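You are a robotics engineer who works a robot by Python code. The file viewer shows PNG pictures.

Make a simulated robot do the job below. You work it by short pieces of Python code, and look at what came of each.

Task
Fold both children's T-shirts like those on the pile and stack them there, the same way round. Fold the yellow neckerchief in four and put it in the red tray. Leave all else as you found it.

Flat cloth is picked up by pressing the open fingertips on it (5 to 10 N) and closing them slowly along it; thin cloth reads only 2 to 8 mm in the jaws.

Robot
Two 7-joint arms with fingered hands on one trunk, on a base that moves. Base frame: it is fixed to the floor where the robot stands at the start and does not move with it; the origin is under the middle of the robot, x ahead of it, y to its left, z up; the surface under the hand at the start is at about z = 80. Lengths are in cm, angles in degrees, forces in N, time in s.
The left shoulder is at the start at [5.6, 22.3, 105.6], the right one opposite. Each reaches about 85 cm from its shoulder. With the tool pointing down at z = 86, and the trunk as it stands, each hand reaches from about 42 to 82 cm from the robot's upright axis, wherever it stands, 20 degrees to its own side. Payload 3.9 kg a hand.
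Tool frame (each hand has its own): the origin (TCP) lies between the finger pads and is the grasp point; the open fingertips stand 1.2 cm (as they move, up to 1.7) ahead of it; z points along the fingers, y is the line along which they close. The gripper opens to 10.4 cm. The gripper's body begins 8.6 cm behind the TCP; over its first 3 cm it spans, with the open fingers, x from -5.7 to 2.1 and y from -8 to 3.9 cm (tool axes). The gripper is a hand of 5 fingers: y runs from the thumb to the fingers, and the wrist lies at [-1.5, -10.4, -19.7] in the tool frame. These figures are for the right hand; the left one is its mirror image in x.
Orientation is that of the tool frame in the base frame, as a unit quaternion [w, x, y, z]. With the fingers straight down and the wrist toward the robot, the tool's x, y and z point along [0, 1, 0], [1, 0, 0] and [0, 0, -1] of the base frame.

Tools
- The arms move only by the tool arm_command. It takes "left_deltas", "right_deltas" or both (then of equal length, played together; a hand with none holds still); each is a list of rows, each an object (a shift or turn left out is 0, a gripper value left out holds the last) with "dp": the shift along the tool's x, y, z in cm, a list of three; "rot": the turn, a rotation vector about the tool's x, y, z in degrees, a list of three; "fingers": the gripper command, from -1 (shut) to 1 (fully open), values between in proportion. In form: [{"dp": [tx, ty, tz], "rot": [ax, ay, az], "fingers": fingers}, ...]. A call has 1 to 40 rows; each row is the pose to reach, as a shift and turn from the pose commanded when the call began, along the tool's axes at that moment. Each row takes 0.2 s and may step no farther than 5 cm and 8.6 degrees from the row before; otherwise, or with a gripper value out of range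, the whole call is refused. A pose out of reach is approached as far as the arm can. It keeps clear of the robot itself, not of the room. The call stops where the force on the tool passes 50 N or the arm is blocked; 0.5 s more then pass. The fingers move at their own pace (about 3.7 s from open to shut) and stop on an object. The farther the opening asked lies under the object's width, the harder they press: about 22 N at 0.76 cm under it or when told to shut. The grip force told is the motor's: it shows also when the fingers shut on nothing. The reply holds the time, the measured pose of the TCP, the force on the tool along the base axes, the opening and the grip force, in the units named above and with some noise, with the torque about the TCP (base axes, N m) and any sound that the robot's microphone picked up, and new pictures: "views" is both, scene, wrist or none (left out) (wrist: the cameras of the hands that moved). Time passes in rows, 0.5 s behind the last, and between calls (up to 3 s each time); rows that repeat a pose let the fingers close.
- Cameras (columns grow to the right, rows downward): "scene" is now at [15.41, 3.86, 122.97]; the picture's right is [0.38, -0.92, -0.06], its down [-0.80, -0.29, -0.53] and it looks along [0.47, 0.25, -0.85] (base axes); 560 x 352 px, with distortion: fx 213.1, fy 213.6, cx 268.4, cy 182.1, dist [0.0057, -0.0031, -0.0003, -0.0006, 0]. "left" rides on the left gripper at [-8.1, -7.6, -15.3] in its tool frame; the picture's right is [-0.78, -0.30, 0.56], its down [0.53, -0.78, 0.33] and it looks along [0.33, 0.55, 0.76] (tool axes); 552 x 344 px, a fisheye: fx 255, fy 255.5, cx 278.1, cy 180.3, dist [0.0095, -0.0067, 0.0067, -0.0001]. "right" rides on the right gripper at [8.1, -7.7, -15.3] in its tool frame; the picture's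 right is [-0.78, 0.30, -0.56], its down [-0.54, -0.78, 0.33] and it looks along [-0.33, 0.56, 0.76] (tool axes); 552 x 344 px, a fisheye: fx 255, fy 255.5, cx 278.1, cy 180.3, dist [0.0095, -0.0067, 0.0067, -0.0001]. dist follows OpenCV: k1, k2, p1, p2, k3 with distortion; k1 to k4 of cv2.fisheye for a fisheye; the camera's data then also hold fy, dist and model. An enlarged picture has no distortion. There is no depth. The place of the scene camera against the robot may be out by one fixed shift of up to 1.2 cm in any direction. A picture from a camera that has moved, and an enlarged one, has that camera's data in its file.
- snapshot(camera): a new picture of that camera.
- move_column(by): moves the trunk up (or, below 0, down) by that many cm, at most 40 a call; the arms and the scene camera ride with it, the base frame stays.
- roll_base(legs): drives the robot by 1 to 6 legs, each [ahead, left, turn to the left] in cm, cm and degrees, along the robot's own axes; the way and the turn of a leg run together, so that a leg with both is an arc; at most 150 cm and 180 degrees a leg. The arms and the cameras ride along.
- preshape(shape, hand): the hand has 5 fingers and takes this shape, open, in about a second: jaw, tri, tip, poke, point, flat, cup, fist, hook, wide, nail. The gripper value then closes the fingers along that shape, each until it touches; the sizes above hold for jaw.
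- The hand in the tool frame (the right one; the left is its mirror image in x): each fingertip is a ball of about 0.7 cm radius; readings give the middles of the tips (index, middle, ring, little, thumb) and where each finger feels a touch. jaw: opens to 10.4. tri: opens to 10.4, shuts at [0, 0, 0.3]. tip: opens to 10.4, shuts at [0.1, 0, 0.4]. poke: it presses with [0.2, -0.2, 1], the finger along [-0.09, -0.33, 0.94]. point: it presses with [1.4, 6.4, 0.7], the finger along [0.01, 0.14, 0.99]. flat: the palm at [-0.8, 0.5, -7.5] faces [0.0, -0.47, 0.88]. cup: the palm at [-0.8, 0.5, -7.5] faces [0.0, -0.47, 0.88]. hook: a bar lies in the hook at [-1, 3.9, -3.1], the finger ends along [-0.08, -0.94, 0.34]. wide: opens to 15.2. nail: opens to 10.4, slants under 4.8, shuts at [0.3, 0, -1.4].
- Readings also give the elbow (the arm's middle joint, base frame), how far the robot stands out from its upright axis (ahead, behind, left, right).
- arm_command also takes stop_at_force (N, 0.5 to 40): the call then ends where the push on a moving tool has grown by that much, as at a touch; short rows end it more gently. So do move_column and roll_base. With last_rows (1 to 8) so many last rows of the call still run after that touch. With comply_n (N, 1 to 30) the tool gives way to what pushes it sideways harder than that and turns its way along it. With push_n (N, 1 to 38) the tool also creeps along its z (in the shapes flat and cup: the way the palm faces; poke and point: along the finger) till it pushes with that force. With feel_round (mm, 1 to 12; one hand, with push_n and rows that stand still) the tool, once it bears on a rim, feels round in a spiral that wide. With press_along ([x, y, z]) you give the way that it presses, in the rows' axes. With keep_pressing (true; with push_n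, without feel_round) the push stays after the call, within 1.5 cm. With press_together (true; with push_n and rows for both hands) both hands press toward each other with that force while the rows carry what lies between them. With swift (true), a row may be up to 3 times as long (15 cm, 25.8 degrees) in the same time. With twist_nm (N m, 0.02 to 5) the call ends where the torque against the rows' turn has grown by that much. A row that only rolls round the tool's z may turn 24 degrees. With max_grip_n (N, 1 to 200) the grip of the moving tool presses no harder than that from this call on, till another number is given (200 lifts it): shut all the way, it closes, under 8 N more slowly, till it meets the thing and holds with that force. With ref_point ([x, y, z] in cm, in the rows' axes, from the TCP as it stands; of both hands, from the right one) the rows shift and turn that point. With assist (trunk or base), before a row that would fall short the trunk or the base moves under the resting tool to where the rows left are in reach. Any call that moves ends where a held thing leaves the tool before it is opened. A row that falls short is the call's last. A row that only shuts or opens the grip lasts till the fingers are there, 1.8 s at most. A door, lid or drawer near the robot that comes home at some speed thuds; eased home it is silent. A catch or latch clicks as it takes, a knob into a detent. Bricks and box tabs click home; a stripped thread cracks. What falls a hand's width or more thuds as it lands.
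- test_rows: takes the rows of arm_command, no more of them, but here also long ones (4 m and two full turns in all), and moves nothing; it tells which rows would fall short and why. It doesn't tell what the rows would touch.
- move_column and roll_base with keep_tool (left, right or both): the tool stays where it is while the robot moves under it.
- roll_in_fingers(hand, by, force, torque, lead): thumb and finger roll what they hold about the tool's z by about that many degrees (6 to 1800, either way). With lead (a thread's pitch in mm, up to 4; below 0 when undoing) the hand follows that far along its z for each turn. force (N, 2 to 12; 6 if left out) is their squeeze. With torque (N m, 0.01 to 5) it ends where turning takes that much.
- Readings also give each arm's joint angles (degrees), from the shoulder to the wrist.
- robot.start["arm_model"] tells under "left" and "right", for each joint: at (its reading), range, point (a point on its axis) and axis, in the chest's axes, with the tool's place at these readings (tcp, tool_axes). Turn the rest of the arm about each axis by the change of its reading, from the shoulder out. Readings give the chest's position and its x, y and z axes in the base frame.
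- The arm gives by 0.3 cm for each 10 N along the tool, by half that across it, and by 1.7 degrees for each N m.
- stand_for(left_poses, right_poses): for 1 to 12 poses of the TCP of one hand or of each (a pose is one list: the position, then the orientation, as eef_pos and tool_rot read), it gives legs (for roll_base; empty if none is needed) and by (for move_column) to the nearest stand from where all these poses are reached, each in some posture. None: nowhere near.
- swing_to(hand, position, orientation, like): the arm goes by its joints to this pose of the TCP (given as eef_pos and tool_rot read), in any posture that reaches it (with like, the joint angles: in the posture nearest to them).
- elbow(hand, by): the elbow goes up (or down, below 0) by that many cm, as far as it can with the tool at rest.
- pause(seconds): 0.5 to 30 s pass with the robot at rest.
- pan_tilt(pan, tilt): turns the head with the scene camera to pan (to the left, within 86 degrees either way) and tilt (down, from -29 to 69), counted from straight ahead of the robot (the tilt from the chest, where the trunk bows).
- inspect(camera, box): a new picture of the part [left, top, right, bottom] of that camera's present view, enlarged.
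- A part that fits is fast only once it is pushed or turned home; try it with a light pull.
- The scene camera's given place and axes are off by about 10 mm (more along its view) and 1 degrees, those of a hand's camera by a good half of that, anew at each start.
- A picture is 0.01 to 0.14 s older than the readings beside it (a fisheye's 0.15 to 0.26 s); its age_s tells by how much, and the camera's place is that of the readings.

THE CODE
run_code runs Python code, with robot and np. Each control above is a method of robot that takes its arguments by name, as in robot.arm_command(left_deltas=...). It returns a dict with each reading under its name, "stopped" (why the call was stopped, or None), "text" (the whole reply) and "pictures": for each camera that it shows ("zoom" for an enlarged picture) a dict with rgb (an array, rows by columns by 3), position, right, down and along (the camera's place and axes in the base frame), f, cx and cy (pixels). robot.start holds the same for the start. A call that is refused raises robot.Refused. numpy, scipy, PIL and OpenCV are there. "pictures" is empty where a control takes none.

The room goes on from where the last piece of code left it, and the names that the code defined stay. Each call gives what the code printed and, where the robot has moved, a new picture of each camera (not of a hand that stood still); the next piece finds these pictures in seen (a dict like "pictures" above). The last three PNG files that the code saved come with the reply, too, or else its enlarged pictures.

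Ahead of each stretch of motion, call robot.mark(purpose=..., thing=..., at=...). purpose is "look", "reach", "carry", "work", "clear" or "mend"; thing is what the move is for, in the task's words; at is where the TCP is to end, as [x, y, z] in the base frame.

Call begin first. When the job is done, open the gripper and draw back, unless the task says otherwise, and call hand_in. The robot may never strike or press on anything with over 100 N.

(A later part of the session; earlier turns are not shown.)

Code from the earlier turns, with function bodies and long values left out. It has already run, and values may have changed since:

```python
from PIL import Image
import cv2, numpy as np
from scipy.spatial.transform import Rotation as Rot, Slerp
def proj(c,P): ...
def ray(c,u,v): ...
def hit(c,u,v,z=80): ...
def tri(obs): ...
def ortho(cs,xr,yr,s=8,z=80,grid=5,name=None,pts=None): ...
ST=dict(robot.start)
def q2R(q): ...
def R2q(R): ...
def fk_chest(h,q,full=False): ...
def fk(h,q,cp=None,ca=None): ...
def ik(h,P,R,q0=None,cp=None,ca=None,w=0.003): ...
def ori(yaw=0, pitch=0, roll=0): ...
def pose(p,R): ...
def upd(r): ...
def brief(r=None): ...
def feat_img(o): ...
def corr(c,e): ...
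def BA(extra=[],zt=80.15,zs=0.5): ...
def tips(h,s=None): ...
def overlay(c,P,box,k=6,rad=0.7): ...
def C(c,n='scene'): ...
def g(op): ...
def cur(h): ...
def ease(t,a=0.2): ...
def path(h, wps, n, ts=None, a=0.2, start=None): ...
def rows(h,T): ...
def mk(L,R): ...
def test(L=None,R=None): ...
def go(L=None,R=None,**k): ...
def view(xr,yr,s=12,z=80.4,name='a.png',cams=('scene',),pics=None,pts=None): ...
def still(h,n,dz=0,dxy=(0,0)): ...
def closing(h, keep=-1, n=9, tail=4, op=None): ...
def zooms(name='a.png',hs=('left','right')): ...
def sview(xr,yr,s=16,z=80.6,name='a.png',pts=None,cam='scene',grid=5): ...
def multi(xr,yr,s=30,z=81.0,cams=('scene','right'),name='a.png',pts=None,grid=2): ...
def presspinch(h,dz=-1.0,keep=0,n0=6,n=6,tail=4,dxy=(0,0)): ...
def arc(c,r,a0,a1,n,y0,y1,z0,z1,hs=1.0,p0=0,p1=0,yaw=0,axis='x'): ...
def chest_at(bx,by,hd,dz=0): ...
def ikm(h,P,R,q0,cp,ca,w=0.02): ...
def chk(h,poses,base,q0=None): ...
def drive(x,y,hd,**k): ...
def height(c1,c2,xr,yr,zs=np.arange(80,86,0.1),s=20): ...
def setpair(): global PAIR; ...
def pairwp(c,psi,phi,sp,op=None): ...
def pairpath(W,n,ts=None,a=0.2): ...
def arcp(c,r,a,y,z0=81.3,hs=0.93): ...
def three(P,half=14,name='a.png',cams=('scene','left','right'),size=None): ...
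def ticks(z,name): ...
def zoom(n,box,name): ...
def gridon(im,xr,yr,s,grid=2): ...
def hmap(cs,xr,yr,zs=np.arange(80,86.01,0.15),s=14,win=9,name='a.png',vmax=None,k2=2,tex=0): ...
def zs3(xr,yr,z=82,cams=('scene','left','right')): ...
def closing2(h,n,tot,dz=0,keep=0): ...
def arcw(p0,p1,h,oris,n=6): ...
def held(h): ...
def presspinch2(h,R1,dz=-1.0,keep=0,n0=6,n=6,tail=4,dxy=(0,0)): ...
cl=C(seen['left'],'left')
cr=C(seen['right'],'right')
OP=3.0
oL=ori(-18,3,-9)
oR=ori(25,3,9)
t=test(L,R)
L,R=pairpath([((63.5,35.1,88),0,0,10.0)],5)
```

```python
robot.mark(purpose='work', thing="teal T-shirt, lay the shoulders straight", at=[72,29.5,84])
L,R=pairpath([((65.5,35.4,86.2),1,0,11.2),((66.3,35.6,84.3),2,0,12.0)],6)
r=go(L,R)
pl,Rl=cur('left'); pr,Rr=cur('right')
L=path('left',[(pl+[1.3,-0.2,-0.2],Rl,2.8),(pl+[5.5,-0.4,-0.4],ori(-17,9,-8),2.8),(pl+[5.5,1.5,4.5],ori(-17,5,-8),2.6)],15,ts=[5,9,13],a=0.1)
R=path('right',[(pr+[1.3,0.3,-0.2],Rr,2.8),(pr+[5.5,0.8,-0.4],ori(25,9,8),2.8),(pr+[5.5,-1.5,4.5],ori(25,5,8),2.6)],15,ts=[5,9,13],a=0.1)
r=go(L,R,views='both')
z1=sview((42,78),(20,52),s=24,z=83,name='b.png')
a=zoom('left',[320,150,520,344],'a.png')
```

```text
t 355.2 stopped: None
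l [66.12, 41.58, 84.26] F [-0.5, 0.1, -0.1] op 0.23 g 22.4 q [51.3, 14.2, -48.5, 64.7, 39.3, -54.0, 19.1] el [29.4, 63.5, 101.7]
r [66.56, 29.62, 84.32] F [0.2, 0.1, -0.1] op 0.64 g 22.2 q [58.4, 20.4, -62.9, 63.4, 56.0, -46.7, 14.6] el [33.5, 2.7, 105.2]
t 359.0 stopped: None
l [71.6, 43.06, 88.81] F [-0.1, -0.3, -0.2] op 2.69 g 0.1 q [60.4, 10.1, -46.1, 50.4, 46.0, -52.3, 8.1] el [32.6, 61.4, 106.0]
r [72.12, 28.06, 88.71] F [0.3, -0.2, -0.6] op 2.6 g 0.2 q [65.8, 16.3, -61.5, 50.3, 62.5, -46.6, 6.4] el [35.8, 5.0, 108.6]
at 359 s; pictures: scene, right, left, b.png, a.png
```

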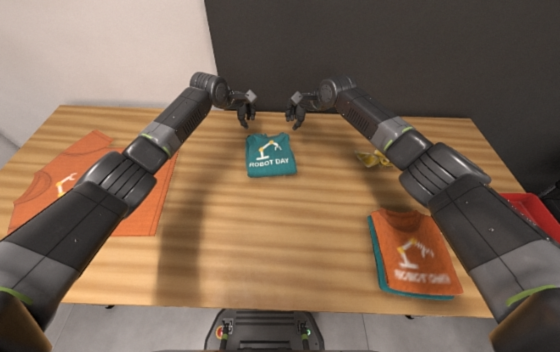

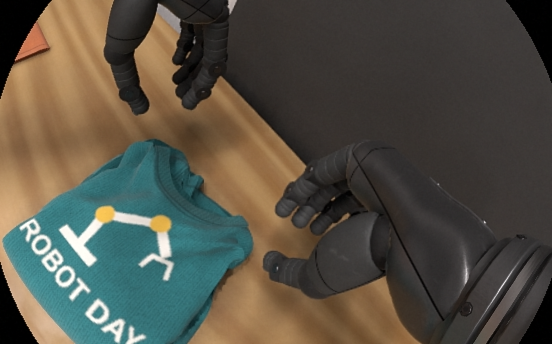

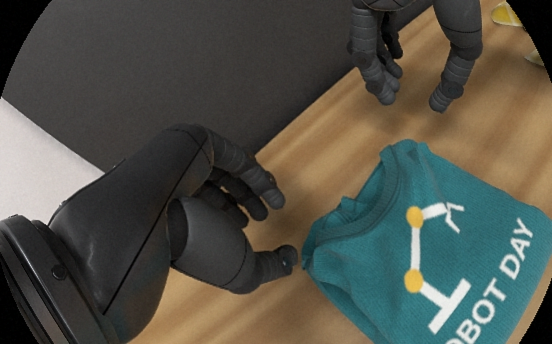

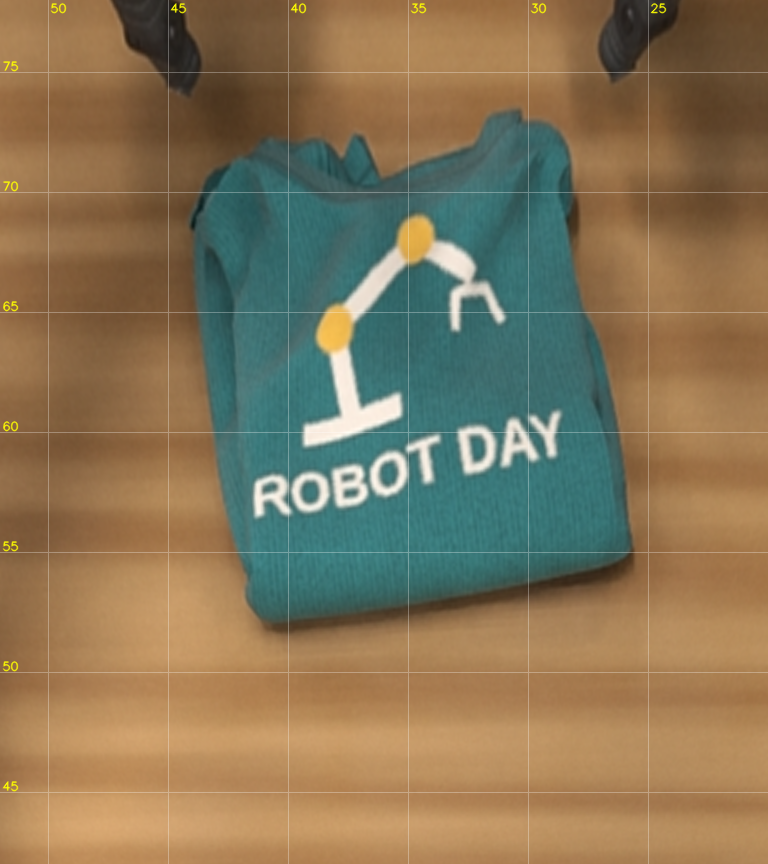

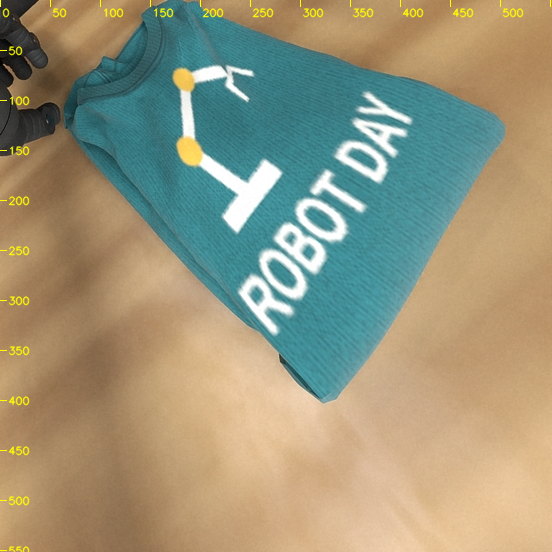

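```python
a=zoom('left',[295,125,445,285],'a.png'); b=zoom('right',[115,125,265,285],'b.png')
H,Q=hmap(zs3((62,78),(26,46),cams=('left','right','scene')),(62,78),(26,46),s=14,name='c.png',zs=np.arange(80,87,0.15),tex=1)
```

```text
at 359 s; pictures: a.png, b.png, c.png
```

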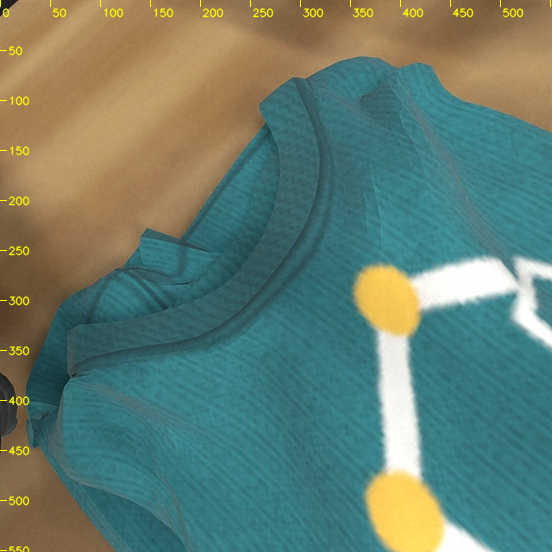

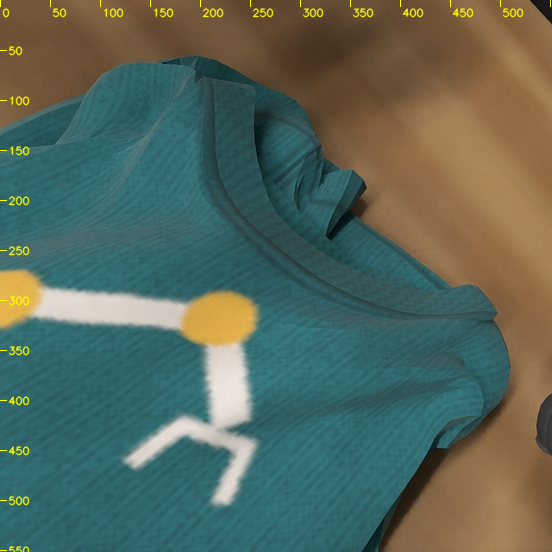

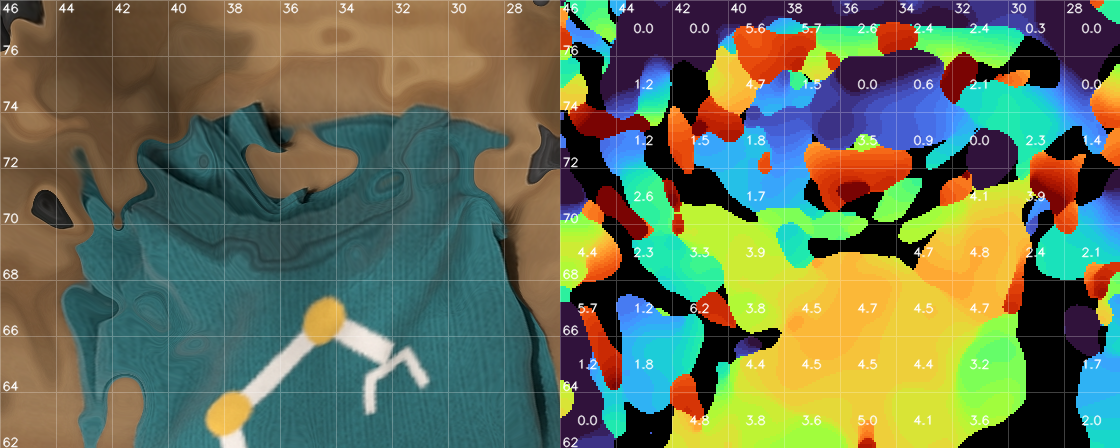

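```python
OP=2.5
robot.mark(purpose='reach', thing="teal T-shirt, closed end", at=[56.3,28.4,82])
oL=ori(9-18,10,-7); oR=ori(9+18,10,7)
L=path('left',[([58,40.5,89.5],oL,OP),([54.2,39.5,86.0],oL,OP)],9)
R=path('right',[([59.5,28,89.5],oR,OP),([56.1,28.2,86.0],oR,OP)],9)
t=test(L,R)
if 'every row' in t:
    r=go(L,R,views='both')
    zz=multi((48,64),(22,46),s=22,z=82,cams=('left','right'),name='a.png',pts=list(tips('left'))+list(tips('right'))); print(tips('left'),tips('right'))
```

```text
left max step 2.83 1.8
right max step 2.63 1.0
every row is in reach
left fingertips at the last pose, as now bent (base frame): [[56.2, 38.6, 86.0], [56.4, 40.3, 85.8], [56.8, 42.0, 86.0], [57.1, 43.6, 87.0], [52.3, 39.9, 85.3]]
right fingertips at the last pose, as now bent (base frame): [[57.6, 29.7, 86.1], [58.4, 28.2, 85.9], [59.2, 26.7, 86.1], [59.9, 25.4, 87.2], [54.2, 27.3, 85.4]]
t 361.5 stopped: None
l [54.19, 39.63, 85.94] F [-0.2, -0.3, -0.3] op 2.58 g 0.2 q [35.4, 23.2, -51.0, 103.0, 14.5, -66.7, 46.4] el [22.0, 68.1, 96.6]
r [56.01, 28.23, 86.03] F [0.5, -0.1, -0.7] op 2.44 g 0.1 q [47.7, 36.2, -63.6, 99.6, 35.0, -50.4, 39.0] el [27.7, -5.7, 103.0]
[[56.1  38.71 86.  ]
 [56.39 40.25 85.76]
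 [56.71 42.04 85.95]
 [56.98 43.66 87.05]
 [52.11 39.89 85.26]] [[57.44 29.74 85.99]
 [58.23 28.13 85.81]
 [59.11 26.69 86.03]
 [59.84 25.39 87.07]
 [54.21 27.4  85.4 ]]
at 361 s; pictures: scene, right, left, a.png
```

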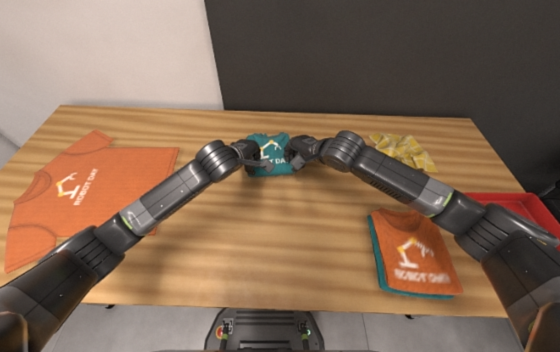

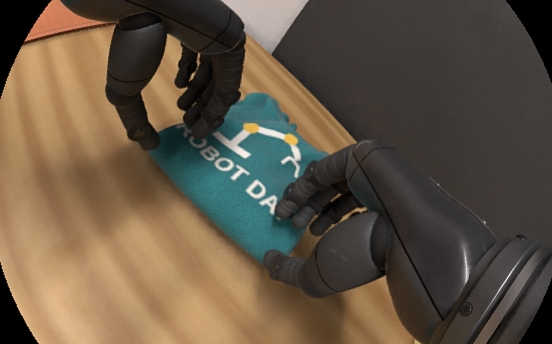

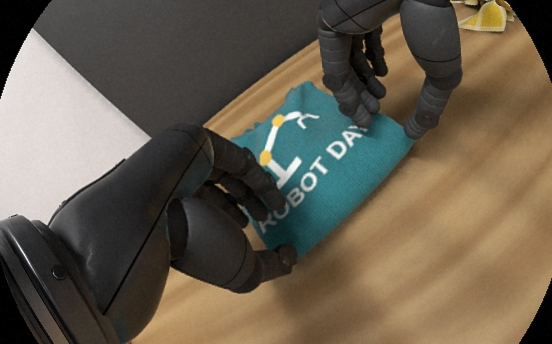

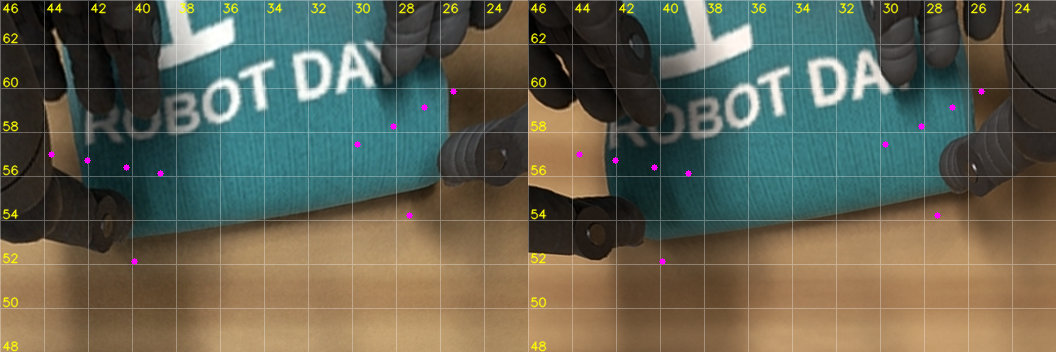

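```python
print(brief() if callable(brief) else '')
```

```text
t 361.5 stopped: None
l [54.19, 39.63, 85.94] F [-0.2, -0.3, -0.3] op 2.58 g 0.2 q [35.4, 23.2, -51.0, 103.0, 14.5, -66.7, 46.4] el [22.0, 68.1, 96.6]
r [56.01, 28.23, 86.03] F [0.5, -0.1, -0.7] op 2.44 g 0.1 q [47.7, 36.2, -63.6, 99.6, 35.0, -50.4, 39.0] el [27.7, -5.7, 103.0]
None
at 361 s; pictures: none, as the robot has not moved
```

```python
p=robot.snapshot(camera='scene')['pictures']['scene']
Image.fromarray(p['rgb']).resize((1120,704),Image.LANCZOS).save('s.png')
sview((15,90),(-25,60),s=10,z=82,name='a.png')
zooms('z.png')
```

```text
at 361 s; pictures: s.png, a.png, z.png
```

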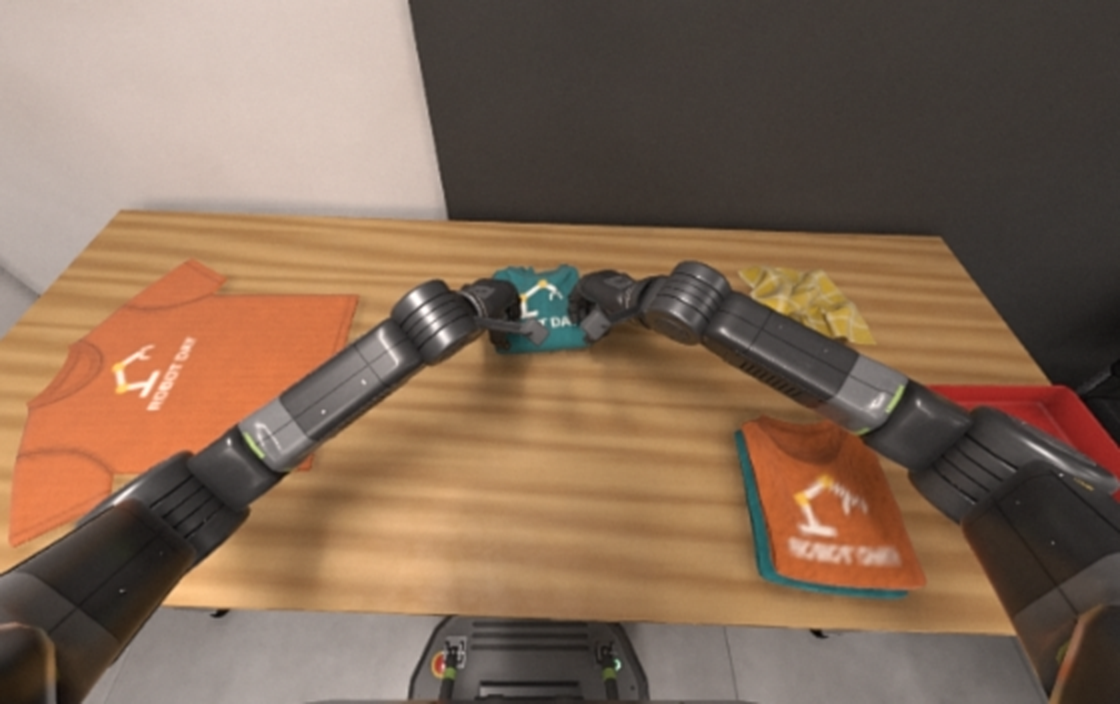

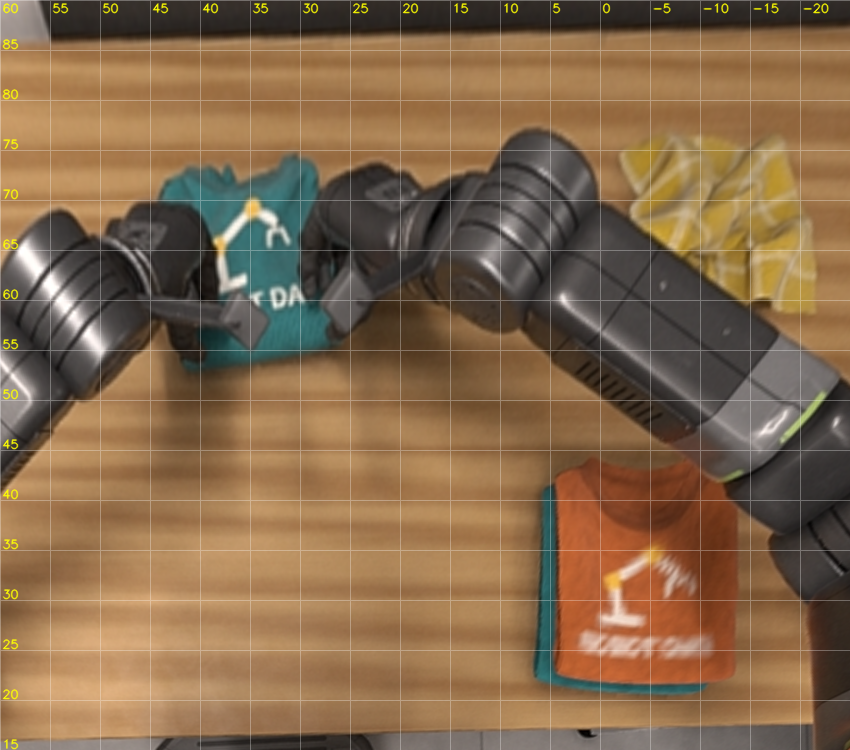

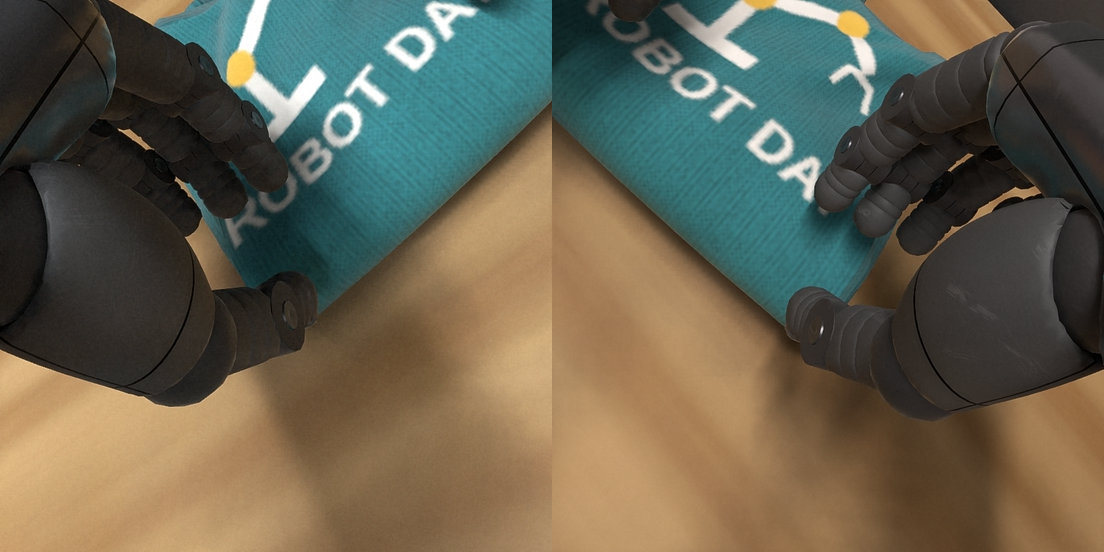

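```python
robot.mark(purpose='reach',thing='teal T-shirt, closed end of the folded packet',at=[55,34,81.6])
pl,Rl=cur('left'); pr,Rr=cur('right')
L=path('left',[(pl+[0,-0.3,-3.0],Rl,None)],4); R=path('right',[(pr+[0,0.3,-3.0],Rr,None)],4)
r=go(L,R)
r=go(presspinch('left',dz=-1.0,keep=0.3,n0=5),presspinch('right',dz=-1.0,keep=0.3,n0=5),push_n=6)
print(held('left'),held('right'))
zooms('z.png')
```

```text
t 362.6 stopped: None
l [54.22, 39.25, 82.96] F [-0.3, 0.0, 0.0] op 2.58 g 0.1 q [33.7, 22.6, -52.7, 99.2, 12.1, -62.0, 47.5] el [21.3, 67.7, 96.0]
r [56.02, 28.52, 83.07] F [0.3, -0.2, -0.5] op 2.44 g 0.1 q [45.1, 34.6, -64.3, 95.9, 32.3, -46.8, 38.7] el [27.1, -5.0, 101.8]
t 366.7 stopped: None
l [54.64, 39.13, 81.79] F [0.9, -0.9, 6.5] op 0.57 g 22.4 q [33.1, 21.8, -52.9, 96.6, 10.9, -59.3, 47.3] el [21.1, 67.2, 95.7]
r [56.42, 28.94, 81.83] F [-0.1, 0.3, 6.3] op 0.62 g 22.6 q [44.1, 33.2, -64.3, 93.1, 31.2, -44.1, 38.0] el [27.0, -4.3, 101.2]
True True
at 367 s; pictures: scene, right, left, z.png
```

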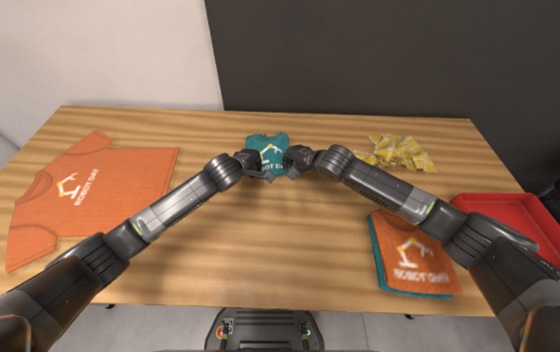

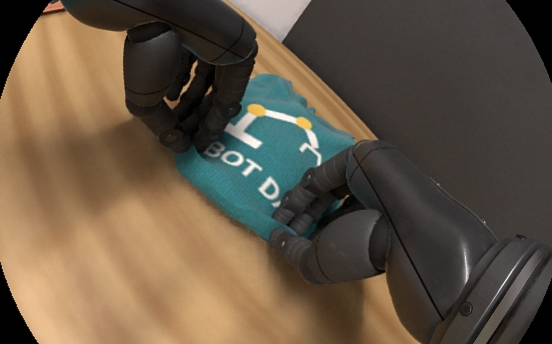

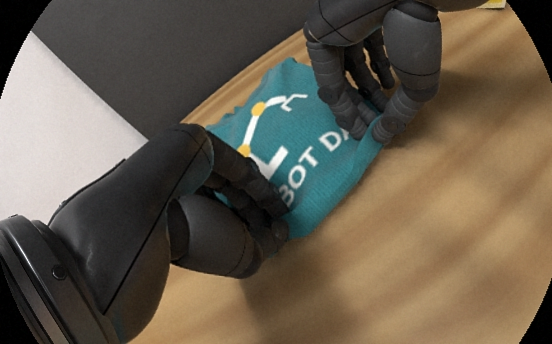

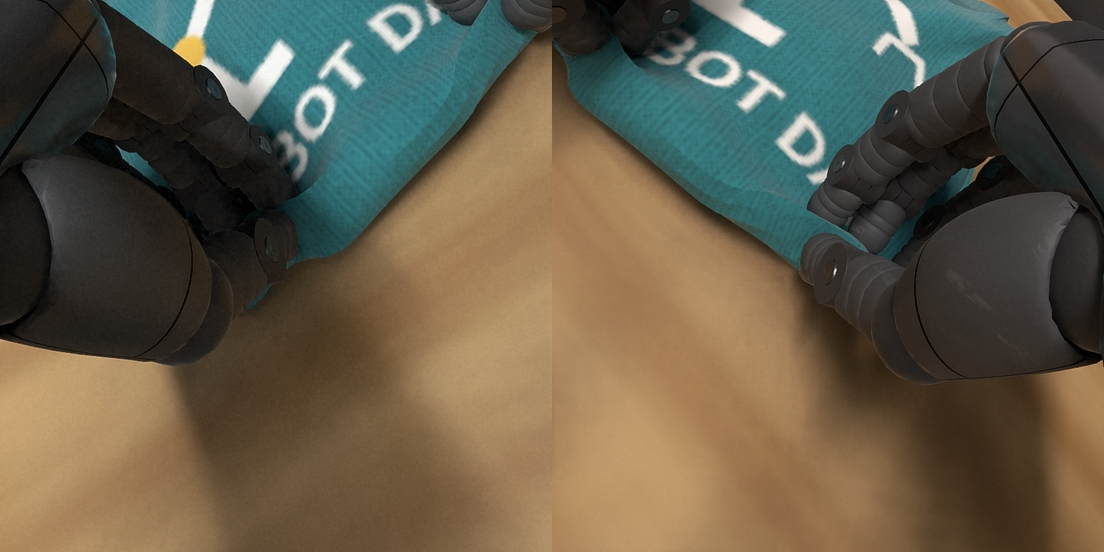

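```python
setpair()
c0=(cur('left')[0]+cur('right')[0])/2
robot.mark(purpose='carry',thing='folded teal T-shirt to the pile',at=[22.3,-3.6,86])
L,R=pairpath([((53.0,33.6,84.5),8,5,10.5),((50.5,33.2,88.0),6,15,10.7)],8)
print(test(L,R)[:300])
for h in ['left','right']:
    for bx in (-10,-16):
        w=[pairwp((41,-3.6,88.5),0,15,10.7),pairwp((22.3,-3.6,86),0,15,10.7)]
        chk(h,[(x[0 if h=='left' else 1][0],x[0 if h=='left' else 1][1]) for x in w],(bx,-3.6,0))
r=go(L,R)
```

```text
centre [55.53 34.04 81.81] psi 9.9 spacing 10.34
left max step 1.23 3.0
right max step 1.29 3.0
every row is in reach
left fingertips at the last pose, as now bent (base frame): [[51.0, 37.6, 87.7], [51.1, 39.4, 87.7], [51.3, 41.0, 87.7], [51.3, 42.6, 88.8], [49.8, 38.4, 87.5]]
right fingertips at the last pose, as now bent (base frame): [[52.1, 28.7, 87.7], [52.7, 27.4, 87.6], [52.7, 25.5, 87.7], [53.0, 24.0, 88.8], [50.7, 27.9, 87.3]]
every row is in reach
left fingertips at the last pose, as now bent (base frame): [[51.0, 37.6, 87.7], [51.1, 39.4, 87.7], [51.3, 41.0, 87.7], [51.3, 42.6, 88.8], [49.8, 38.4, 87.5]]
right fingertips at the last pose, as now bent (base frame): [[52.1, 28.7, 87.7], [52.7, 27.4, 87.6], [52.7, 25.5, 87
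   l [41.  2. 88.] err 0.0 margin 35 [ 31.  31. -52. 109.   6. -51.  44.] el [ 7. 34. 97.]
   l [22.  2. 86.] err 0.0 margin 9 [  3.  38. -55. 135. -22. -59.  53.] el [-6. 37. 95.]
   l [41.  2. 88.] err 0.0 margin 48 [ 39.  27. -52.  96.  12. -46.  41.] el [ 5. 32. 99.]
   l [22.  2. 86.] err 0.0 margin 16 [ 11.  36. -52. 128. -12. -56.  50.] el [-8. 36. 95.]
   r [41. -9. 88.] err 0.0 margin 35 [ 35.  31. -57. 109.   2. -54.  52.] el [  8. -42.  98.]
   r [22. -9. 86.] err 0.0 margin 9 [  8.  37. -61. 135. -25. -64.  59.] el [ -4. -45.  94.]
   r [41. -9. 88.] err 0.0 margin 48 [ 41.  27. -57.  96.   8. -48.  48.] el [  6. -40.  99.]
   r [22. -9. 86.] err 0.0 margin 17 [ 16.  35. -59. 127. -16. -61.  57.] el [ -6. -44.  95.]
t 369.9 stopped: None
l [50.0, 38.5, 87.57] F [-0.2, -0.4, -0.2] op 0.51 g 22.0 q [25.6, 26.7, -53.7, 115.4, -5.5, -60.5, 49.8] el [17.11, 69.6, 94.6]
r [51.03, 27.81, 87.53] F [0.9, -0.3, -1.5] op 0.25 g 21.8 q [30.1, 39.4, -56.6, 116.5, 3.2, -50.5, 52.1] el [20.9, -7.6, 98.8]
at 370 s; pictures: scene, right, left
```

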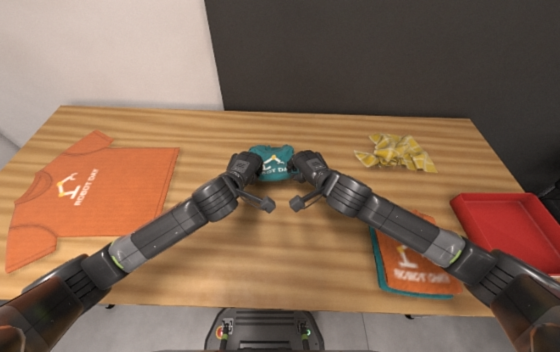

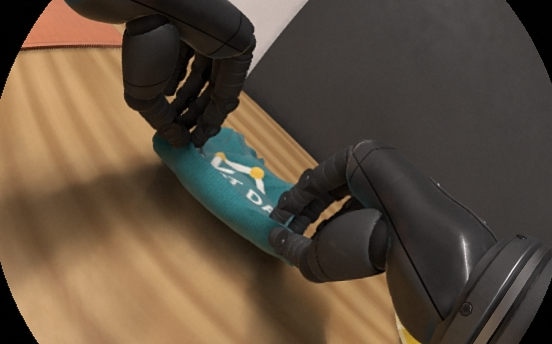

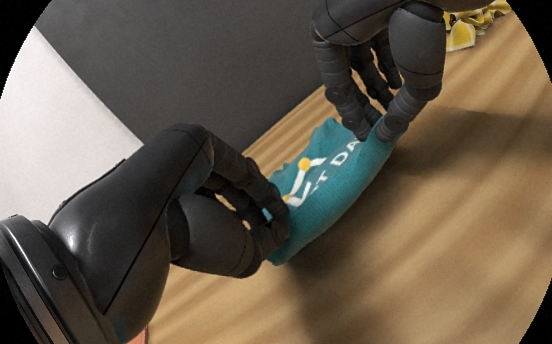

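```python
sview((35,85),(-25,50),s=13,z=81.5,name='a.png')
zooms('z.png')
```

```text
at 370 s; pictures: a.png, z.png
```

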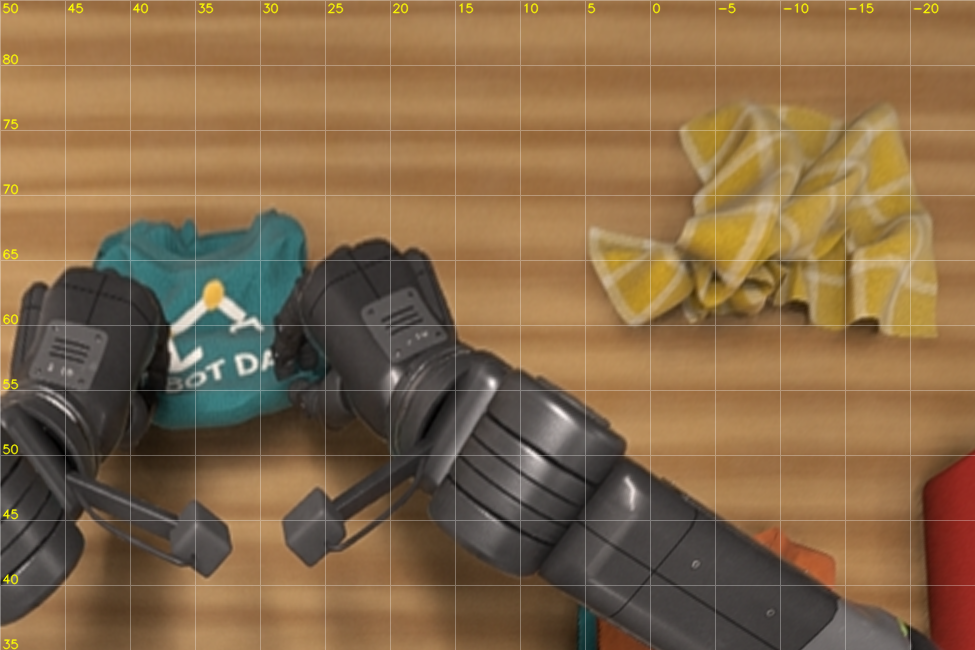

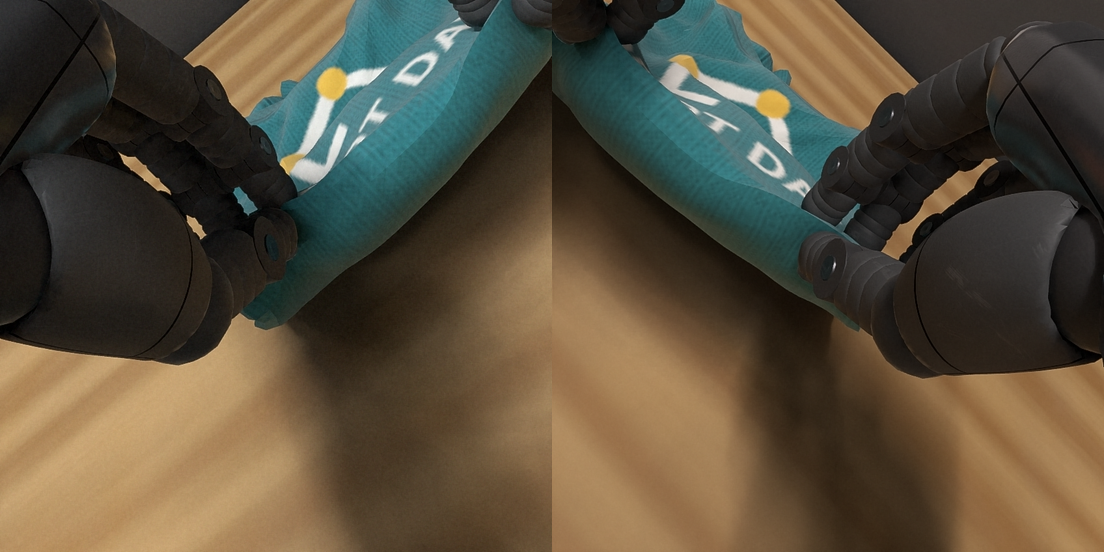

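```python
def legs_to(pts):
    b=np.array(ST['robot x, y, heading'],float); out=[]
    for x,y,hd in pts:
        th=np.radians(hd-b[2])
        d=Rot.from_euler('z',-np.radians(b[2])-th/2).apply([x-b[0],y-b[1],0])[:2]/np.sinc(th/2/np.pi)
        out.append([float(d[0]),float(d[1]),float(np.degrees(th))]); b=np.array([x,y,hd],float)
    return out
lg=legs_to([(-4.8,16,2),(-5.2,-2.0,0)]); print(lg)
r=upd(robot.roll_base(legs=lg)); brief(); print(ST['robot x, y, heading'])
setpair()
multi((15,70),(-22,18),s=14,z=82.5,cams=('scene','right'),grid=5)
```

```text
[[-9.056857853527868, -17.430655522598457, -0.6000000000000001], [-0.7141186488781684, -17.991190941355516, -2.0]]
t 373.4 stopped: None
l [41.53, 0.58, 87.57] F [0.0, -0.3, 0.0] op 0.51 g 22.1 q [25.7, 26.6, -53.7, 115.3, -5.6, -60.6, 49.7] el [10.0, 33.2, 94.6]
r [42.08, -10.17, 87.52] F [1.0, -0.2, -1.4] op 0.25 g 21.6 q [30.0, 39.4, -56.6, 116.5, 3.2, -50.4, 52.1] el [10.4, -44.2, 98.8]
[-4.71, -2.19, 0.1]
centre [41.8  -4.79 87.54] psi 2.9 spacing 10.76
at 373 s; pictures: scene, right, left, a.png
```

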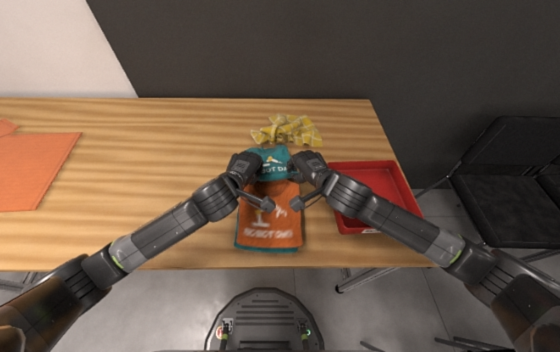

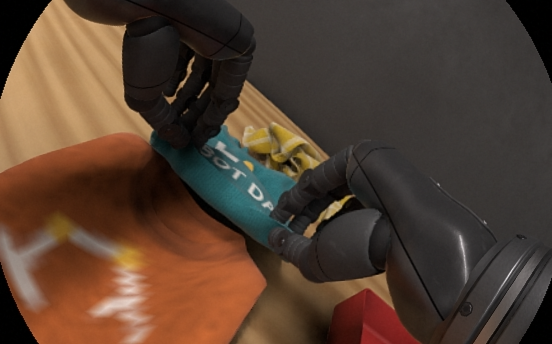

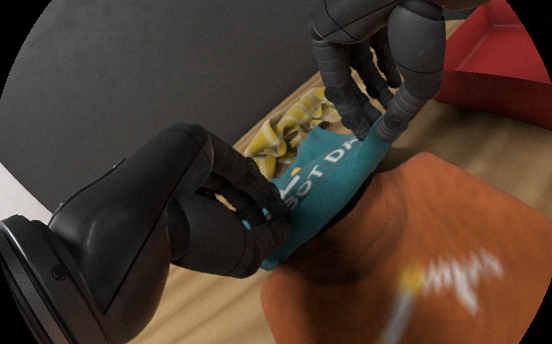

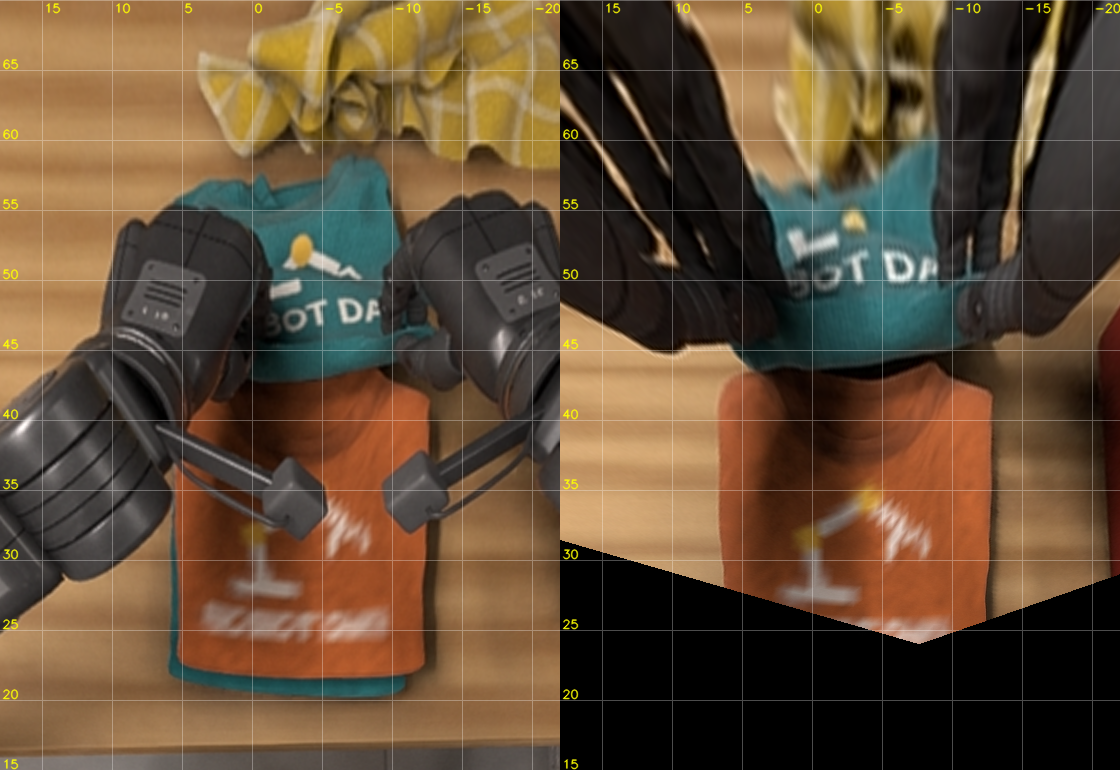

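```python
r=drive(-17,-1.8,0.1)
setpair()
multi((15,60),(-22,18),s=15,z=84.5,cams=('scene','right'),grid=5)
```

```text
t 375.3 stopped: None
l [28.97, 1.1, 87.61] F [0.0, -0.3, 0.4] op 0.51 g 21.7 q [25.7, 26.7, -53.7, 115.4, -5.6, -60.6, 49.7] el [-2.4, 33.6, 94.6]
r [29.51, -9.65, 87.58] F [0.7, -0.3, -0.9] op 0.25 g 21.8 q [30.0, 39.4, -56.6, 116.6, 3.2, -50.5, 52.1] el [-2.1, -43.7, 98.8]
base [-17.25, -2.19, -0.1]
centre [29.24 -4.28 87.59] psi 2.9 spacing 10.76
at 375 s; pictures: scene, right, left, a.png
```

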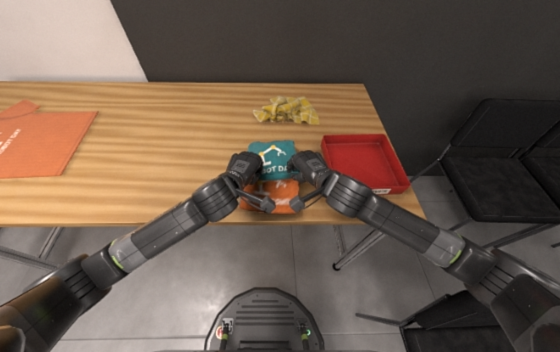

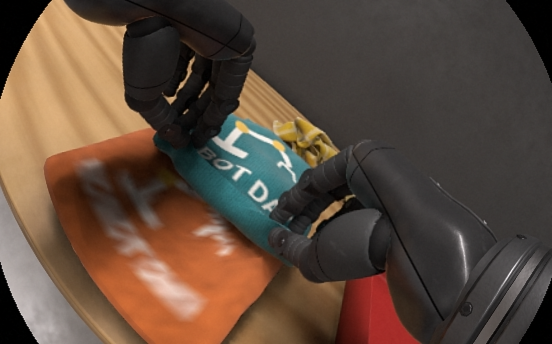

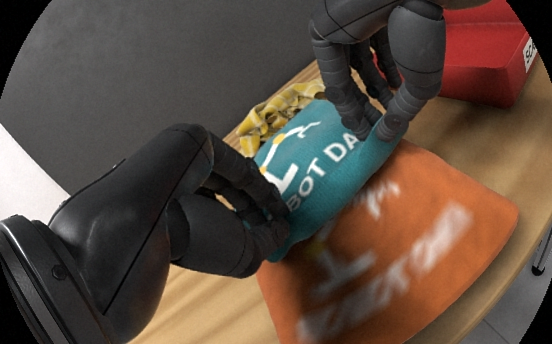

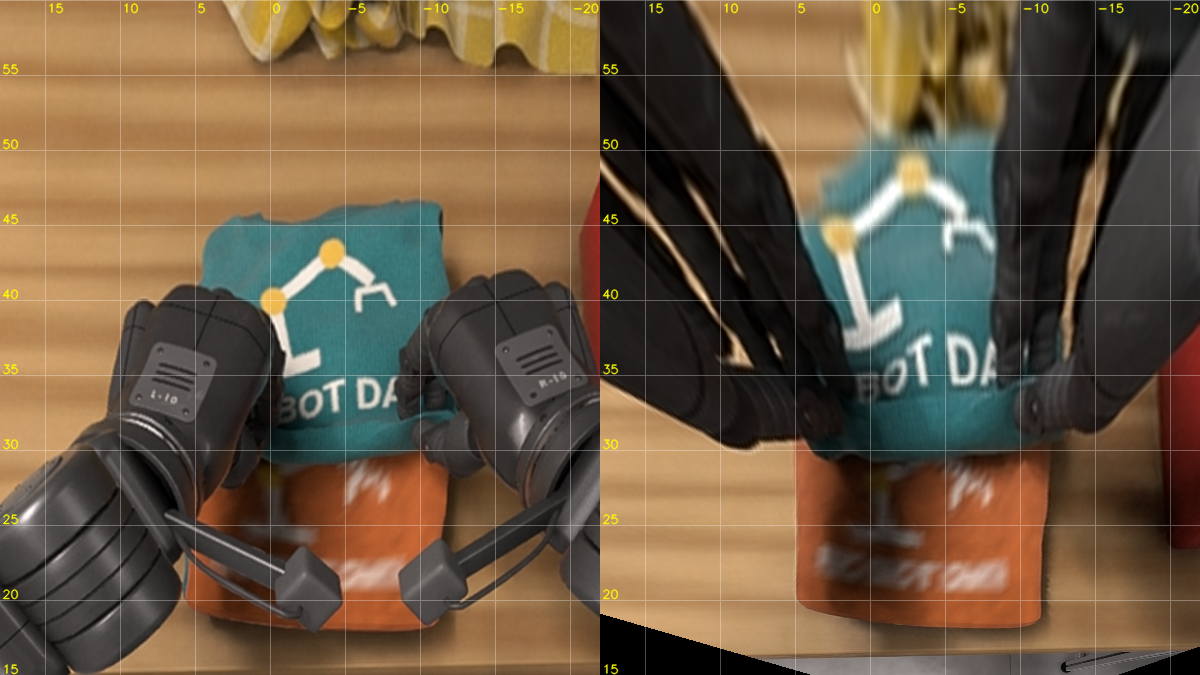

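```python
multi((12,52),(-20,14),s=18,z=83.3,cams=('scene','left','right'),grid=2)
zoom('scene',[225,130,330,225],'z.png')
```

```text
at 375 s; pictures: a.png, z.png
```

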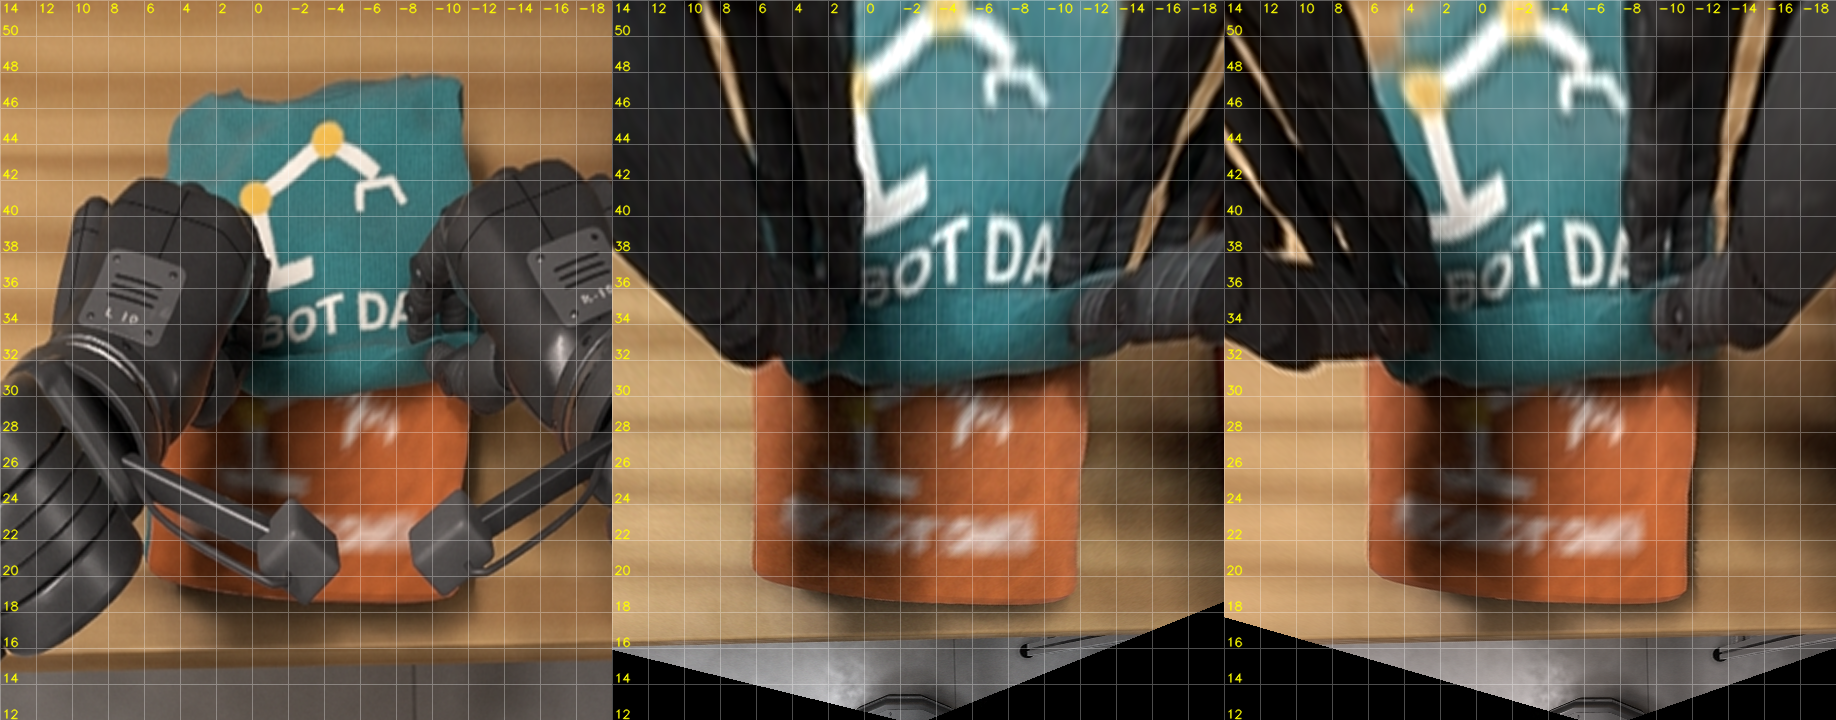

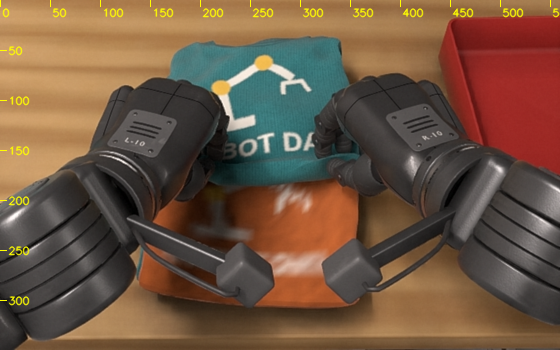

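```python
L,R=pairpath([((28.6,-4.1,90.5),2,5,10.76),((25.5,-3.6,93.0),0,10,10.76)],8)
print(test(L,R)[:80])
r=go(L,R)
multi((12,52),(-20,14),s=18,z=83.3,cams=('scene','left','right'),grid=2)
```

```text
left max step 1.1 1.9
right max step 1.18 1.9
every row is in reach
left fingertips at the last pose, as now bent (base frame): [[26.4, 0.8, 93.2], [26.5, 2.6, 93.3], [26.8, 4.2, 93.3], [26.9, 5.8, 94.4], [25.3, 1.6, 92.8]]
right fingertips at the last pose, as now bent (base frame): [[26.5, -7.8, 93.1], [27.0, -9.5, 93.3], [26.8, -11.5, 93.2], [26.8, -13.0, 94.4], [25.2, -8.7, 92.6]]
every row is in reach
left fingertips at the last pose, as now bent (base frame)
t 378.2 stopped: None
l [25.53, 1.76, 92.98] F [-0.2, -0.3, -0.5] op 0.23 g 21.7 q [21.1, 30.9, -53.3, 128.0, -14.3, -60.5, 49.0] el [-5.0, 35.8, 94.6]
r [25.65, -9.01, 92.95] F [1.1, -0.4, -1.3] op 0.25 g 21.5 q [22.4, 38.8, -54.1, 130.0, -13.3, -58.4, 54.8] el [-5.1, -43.5, 97.1]
at 378 s; pictures: scene, right, left, a.png
```

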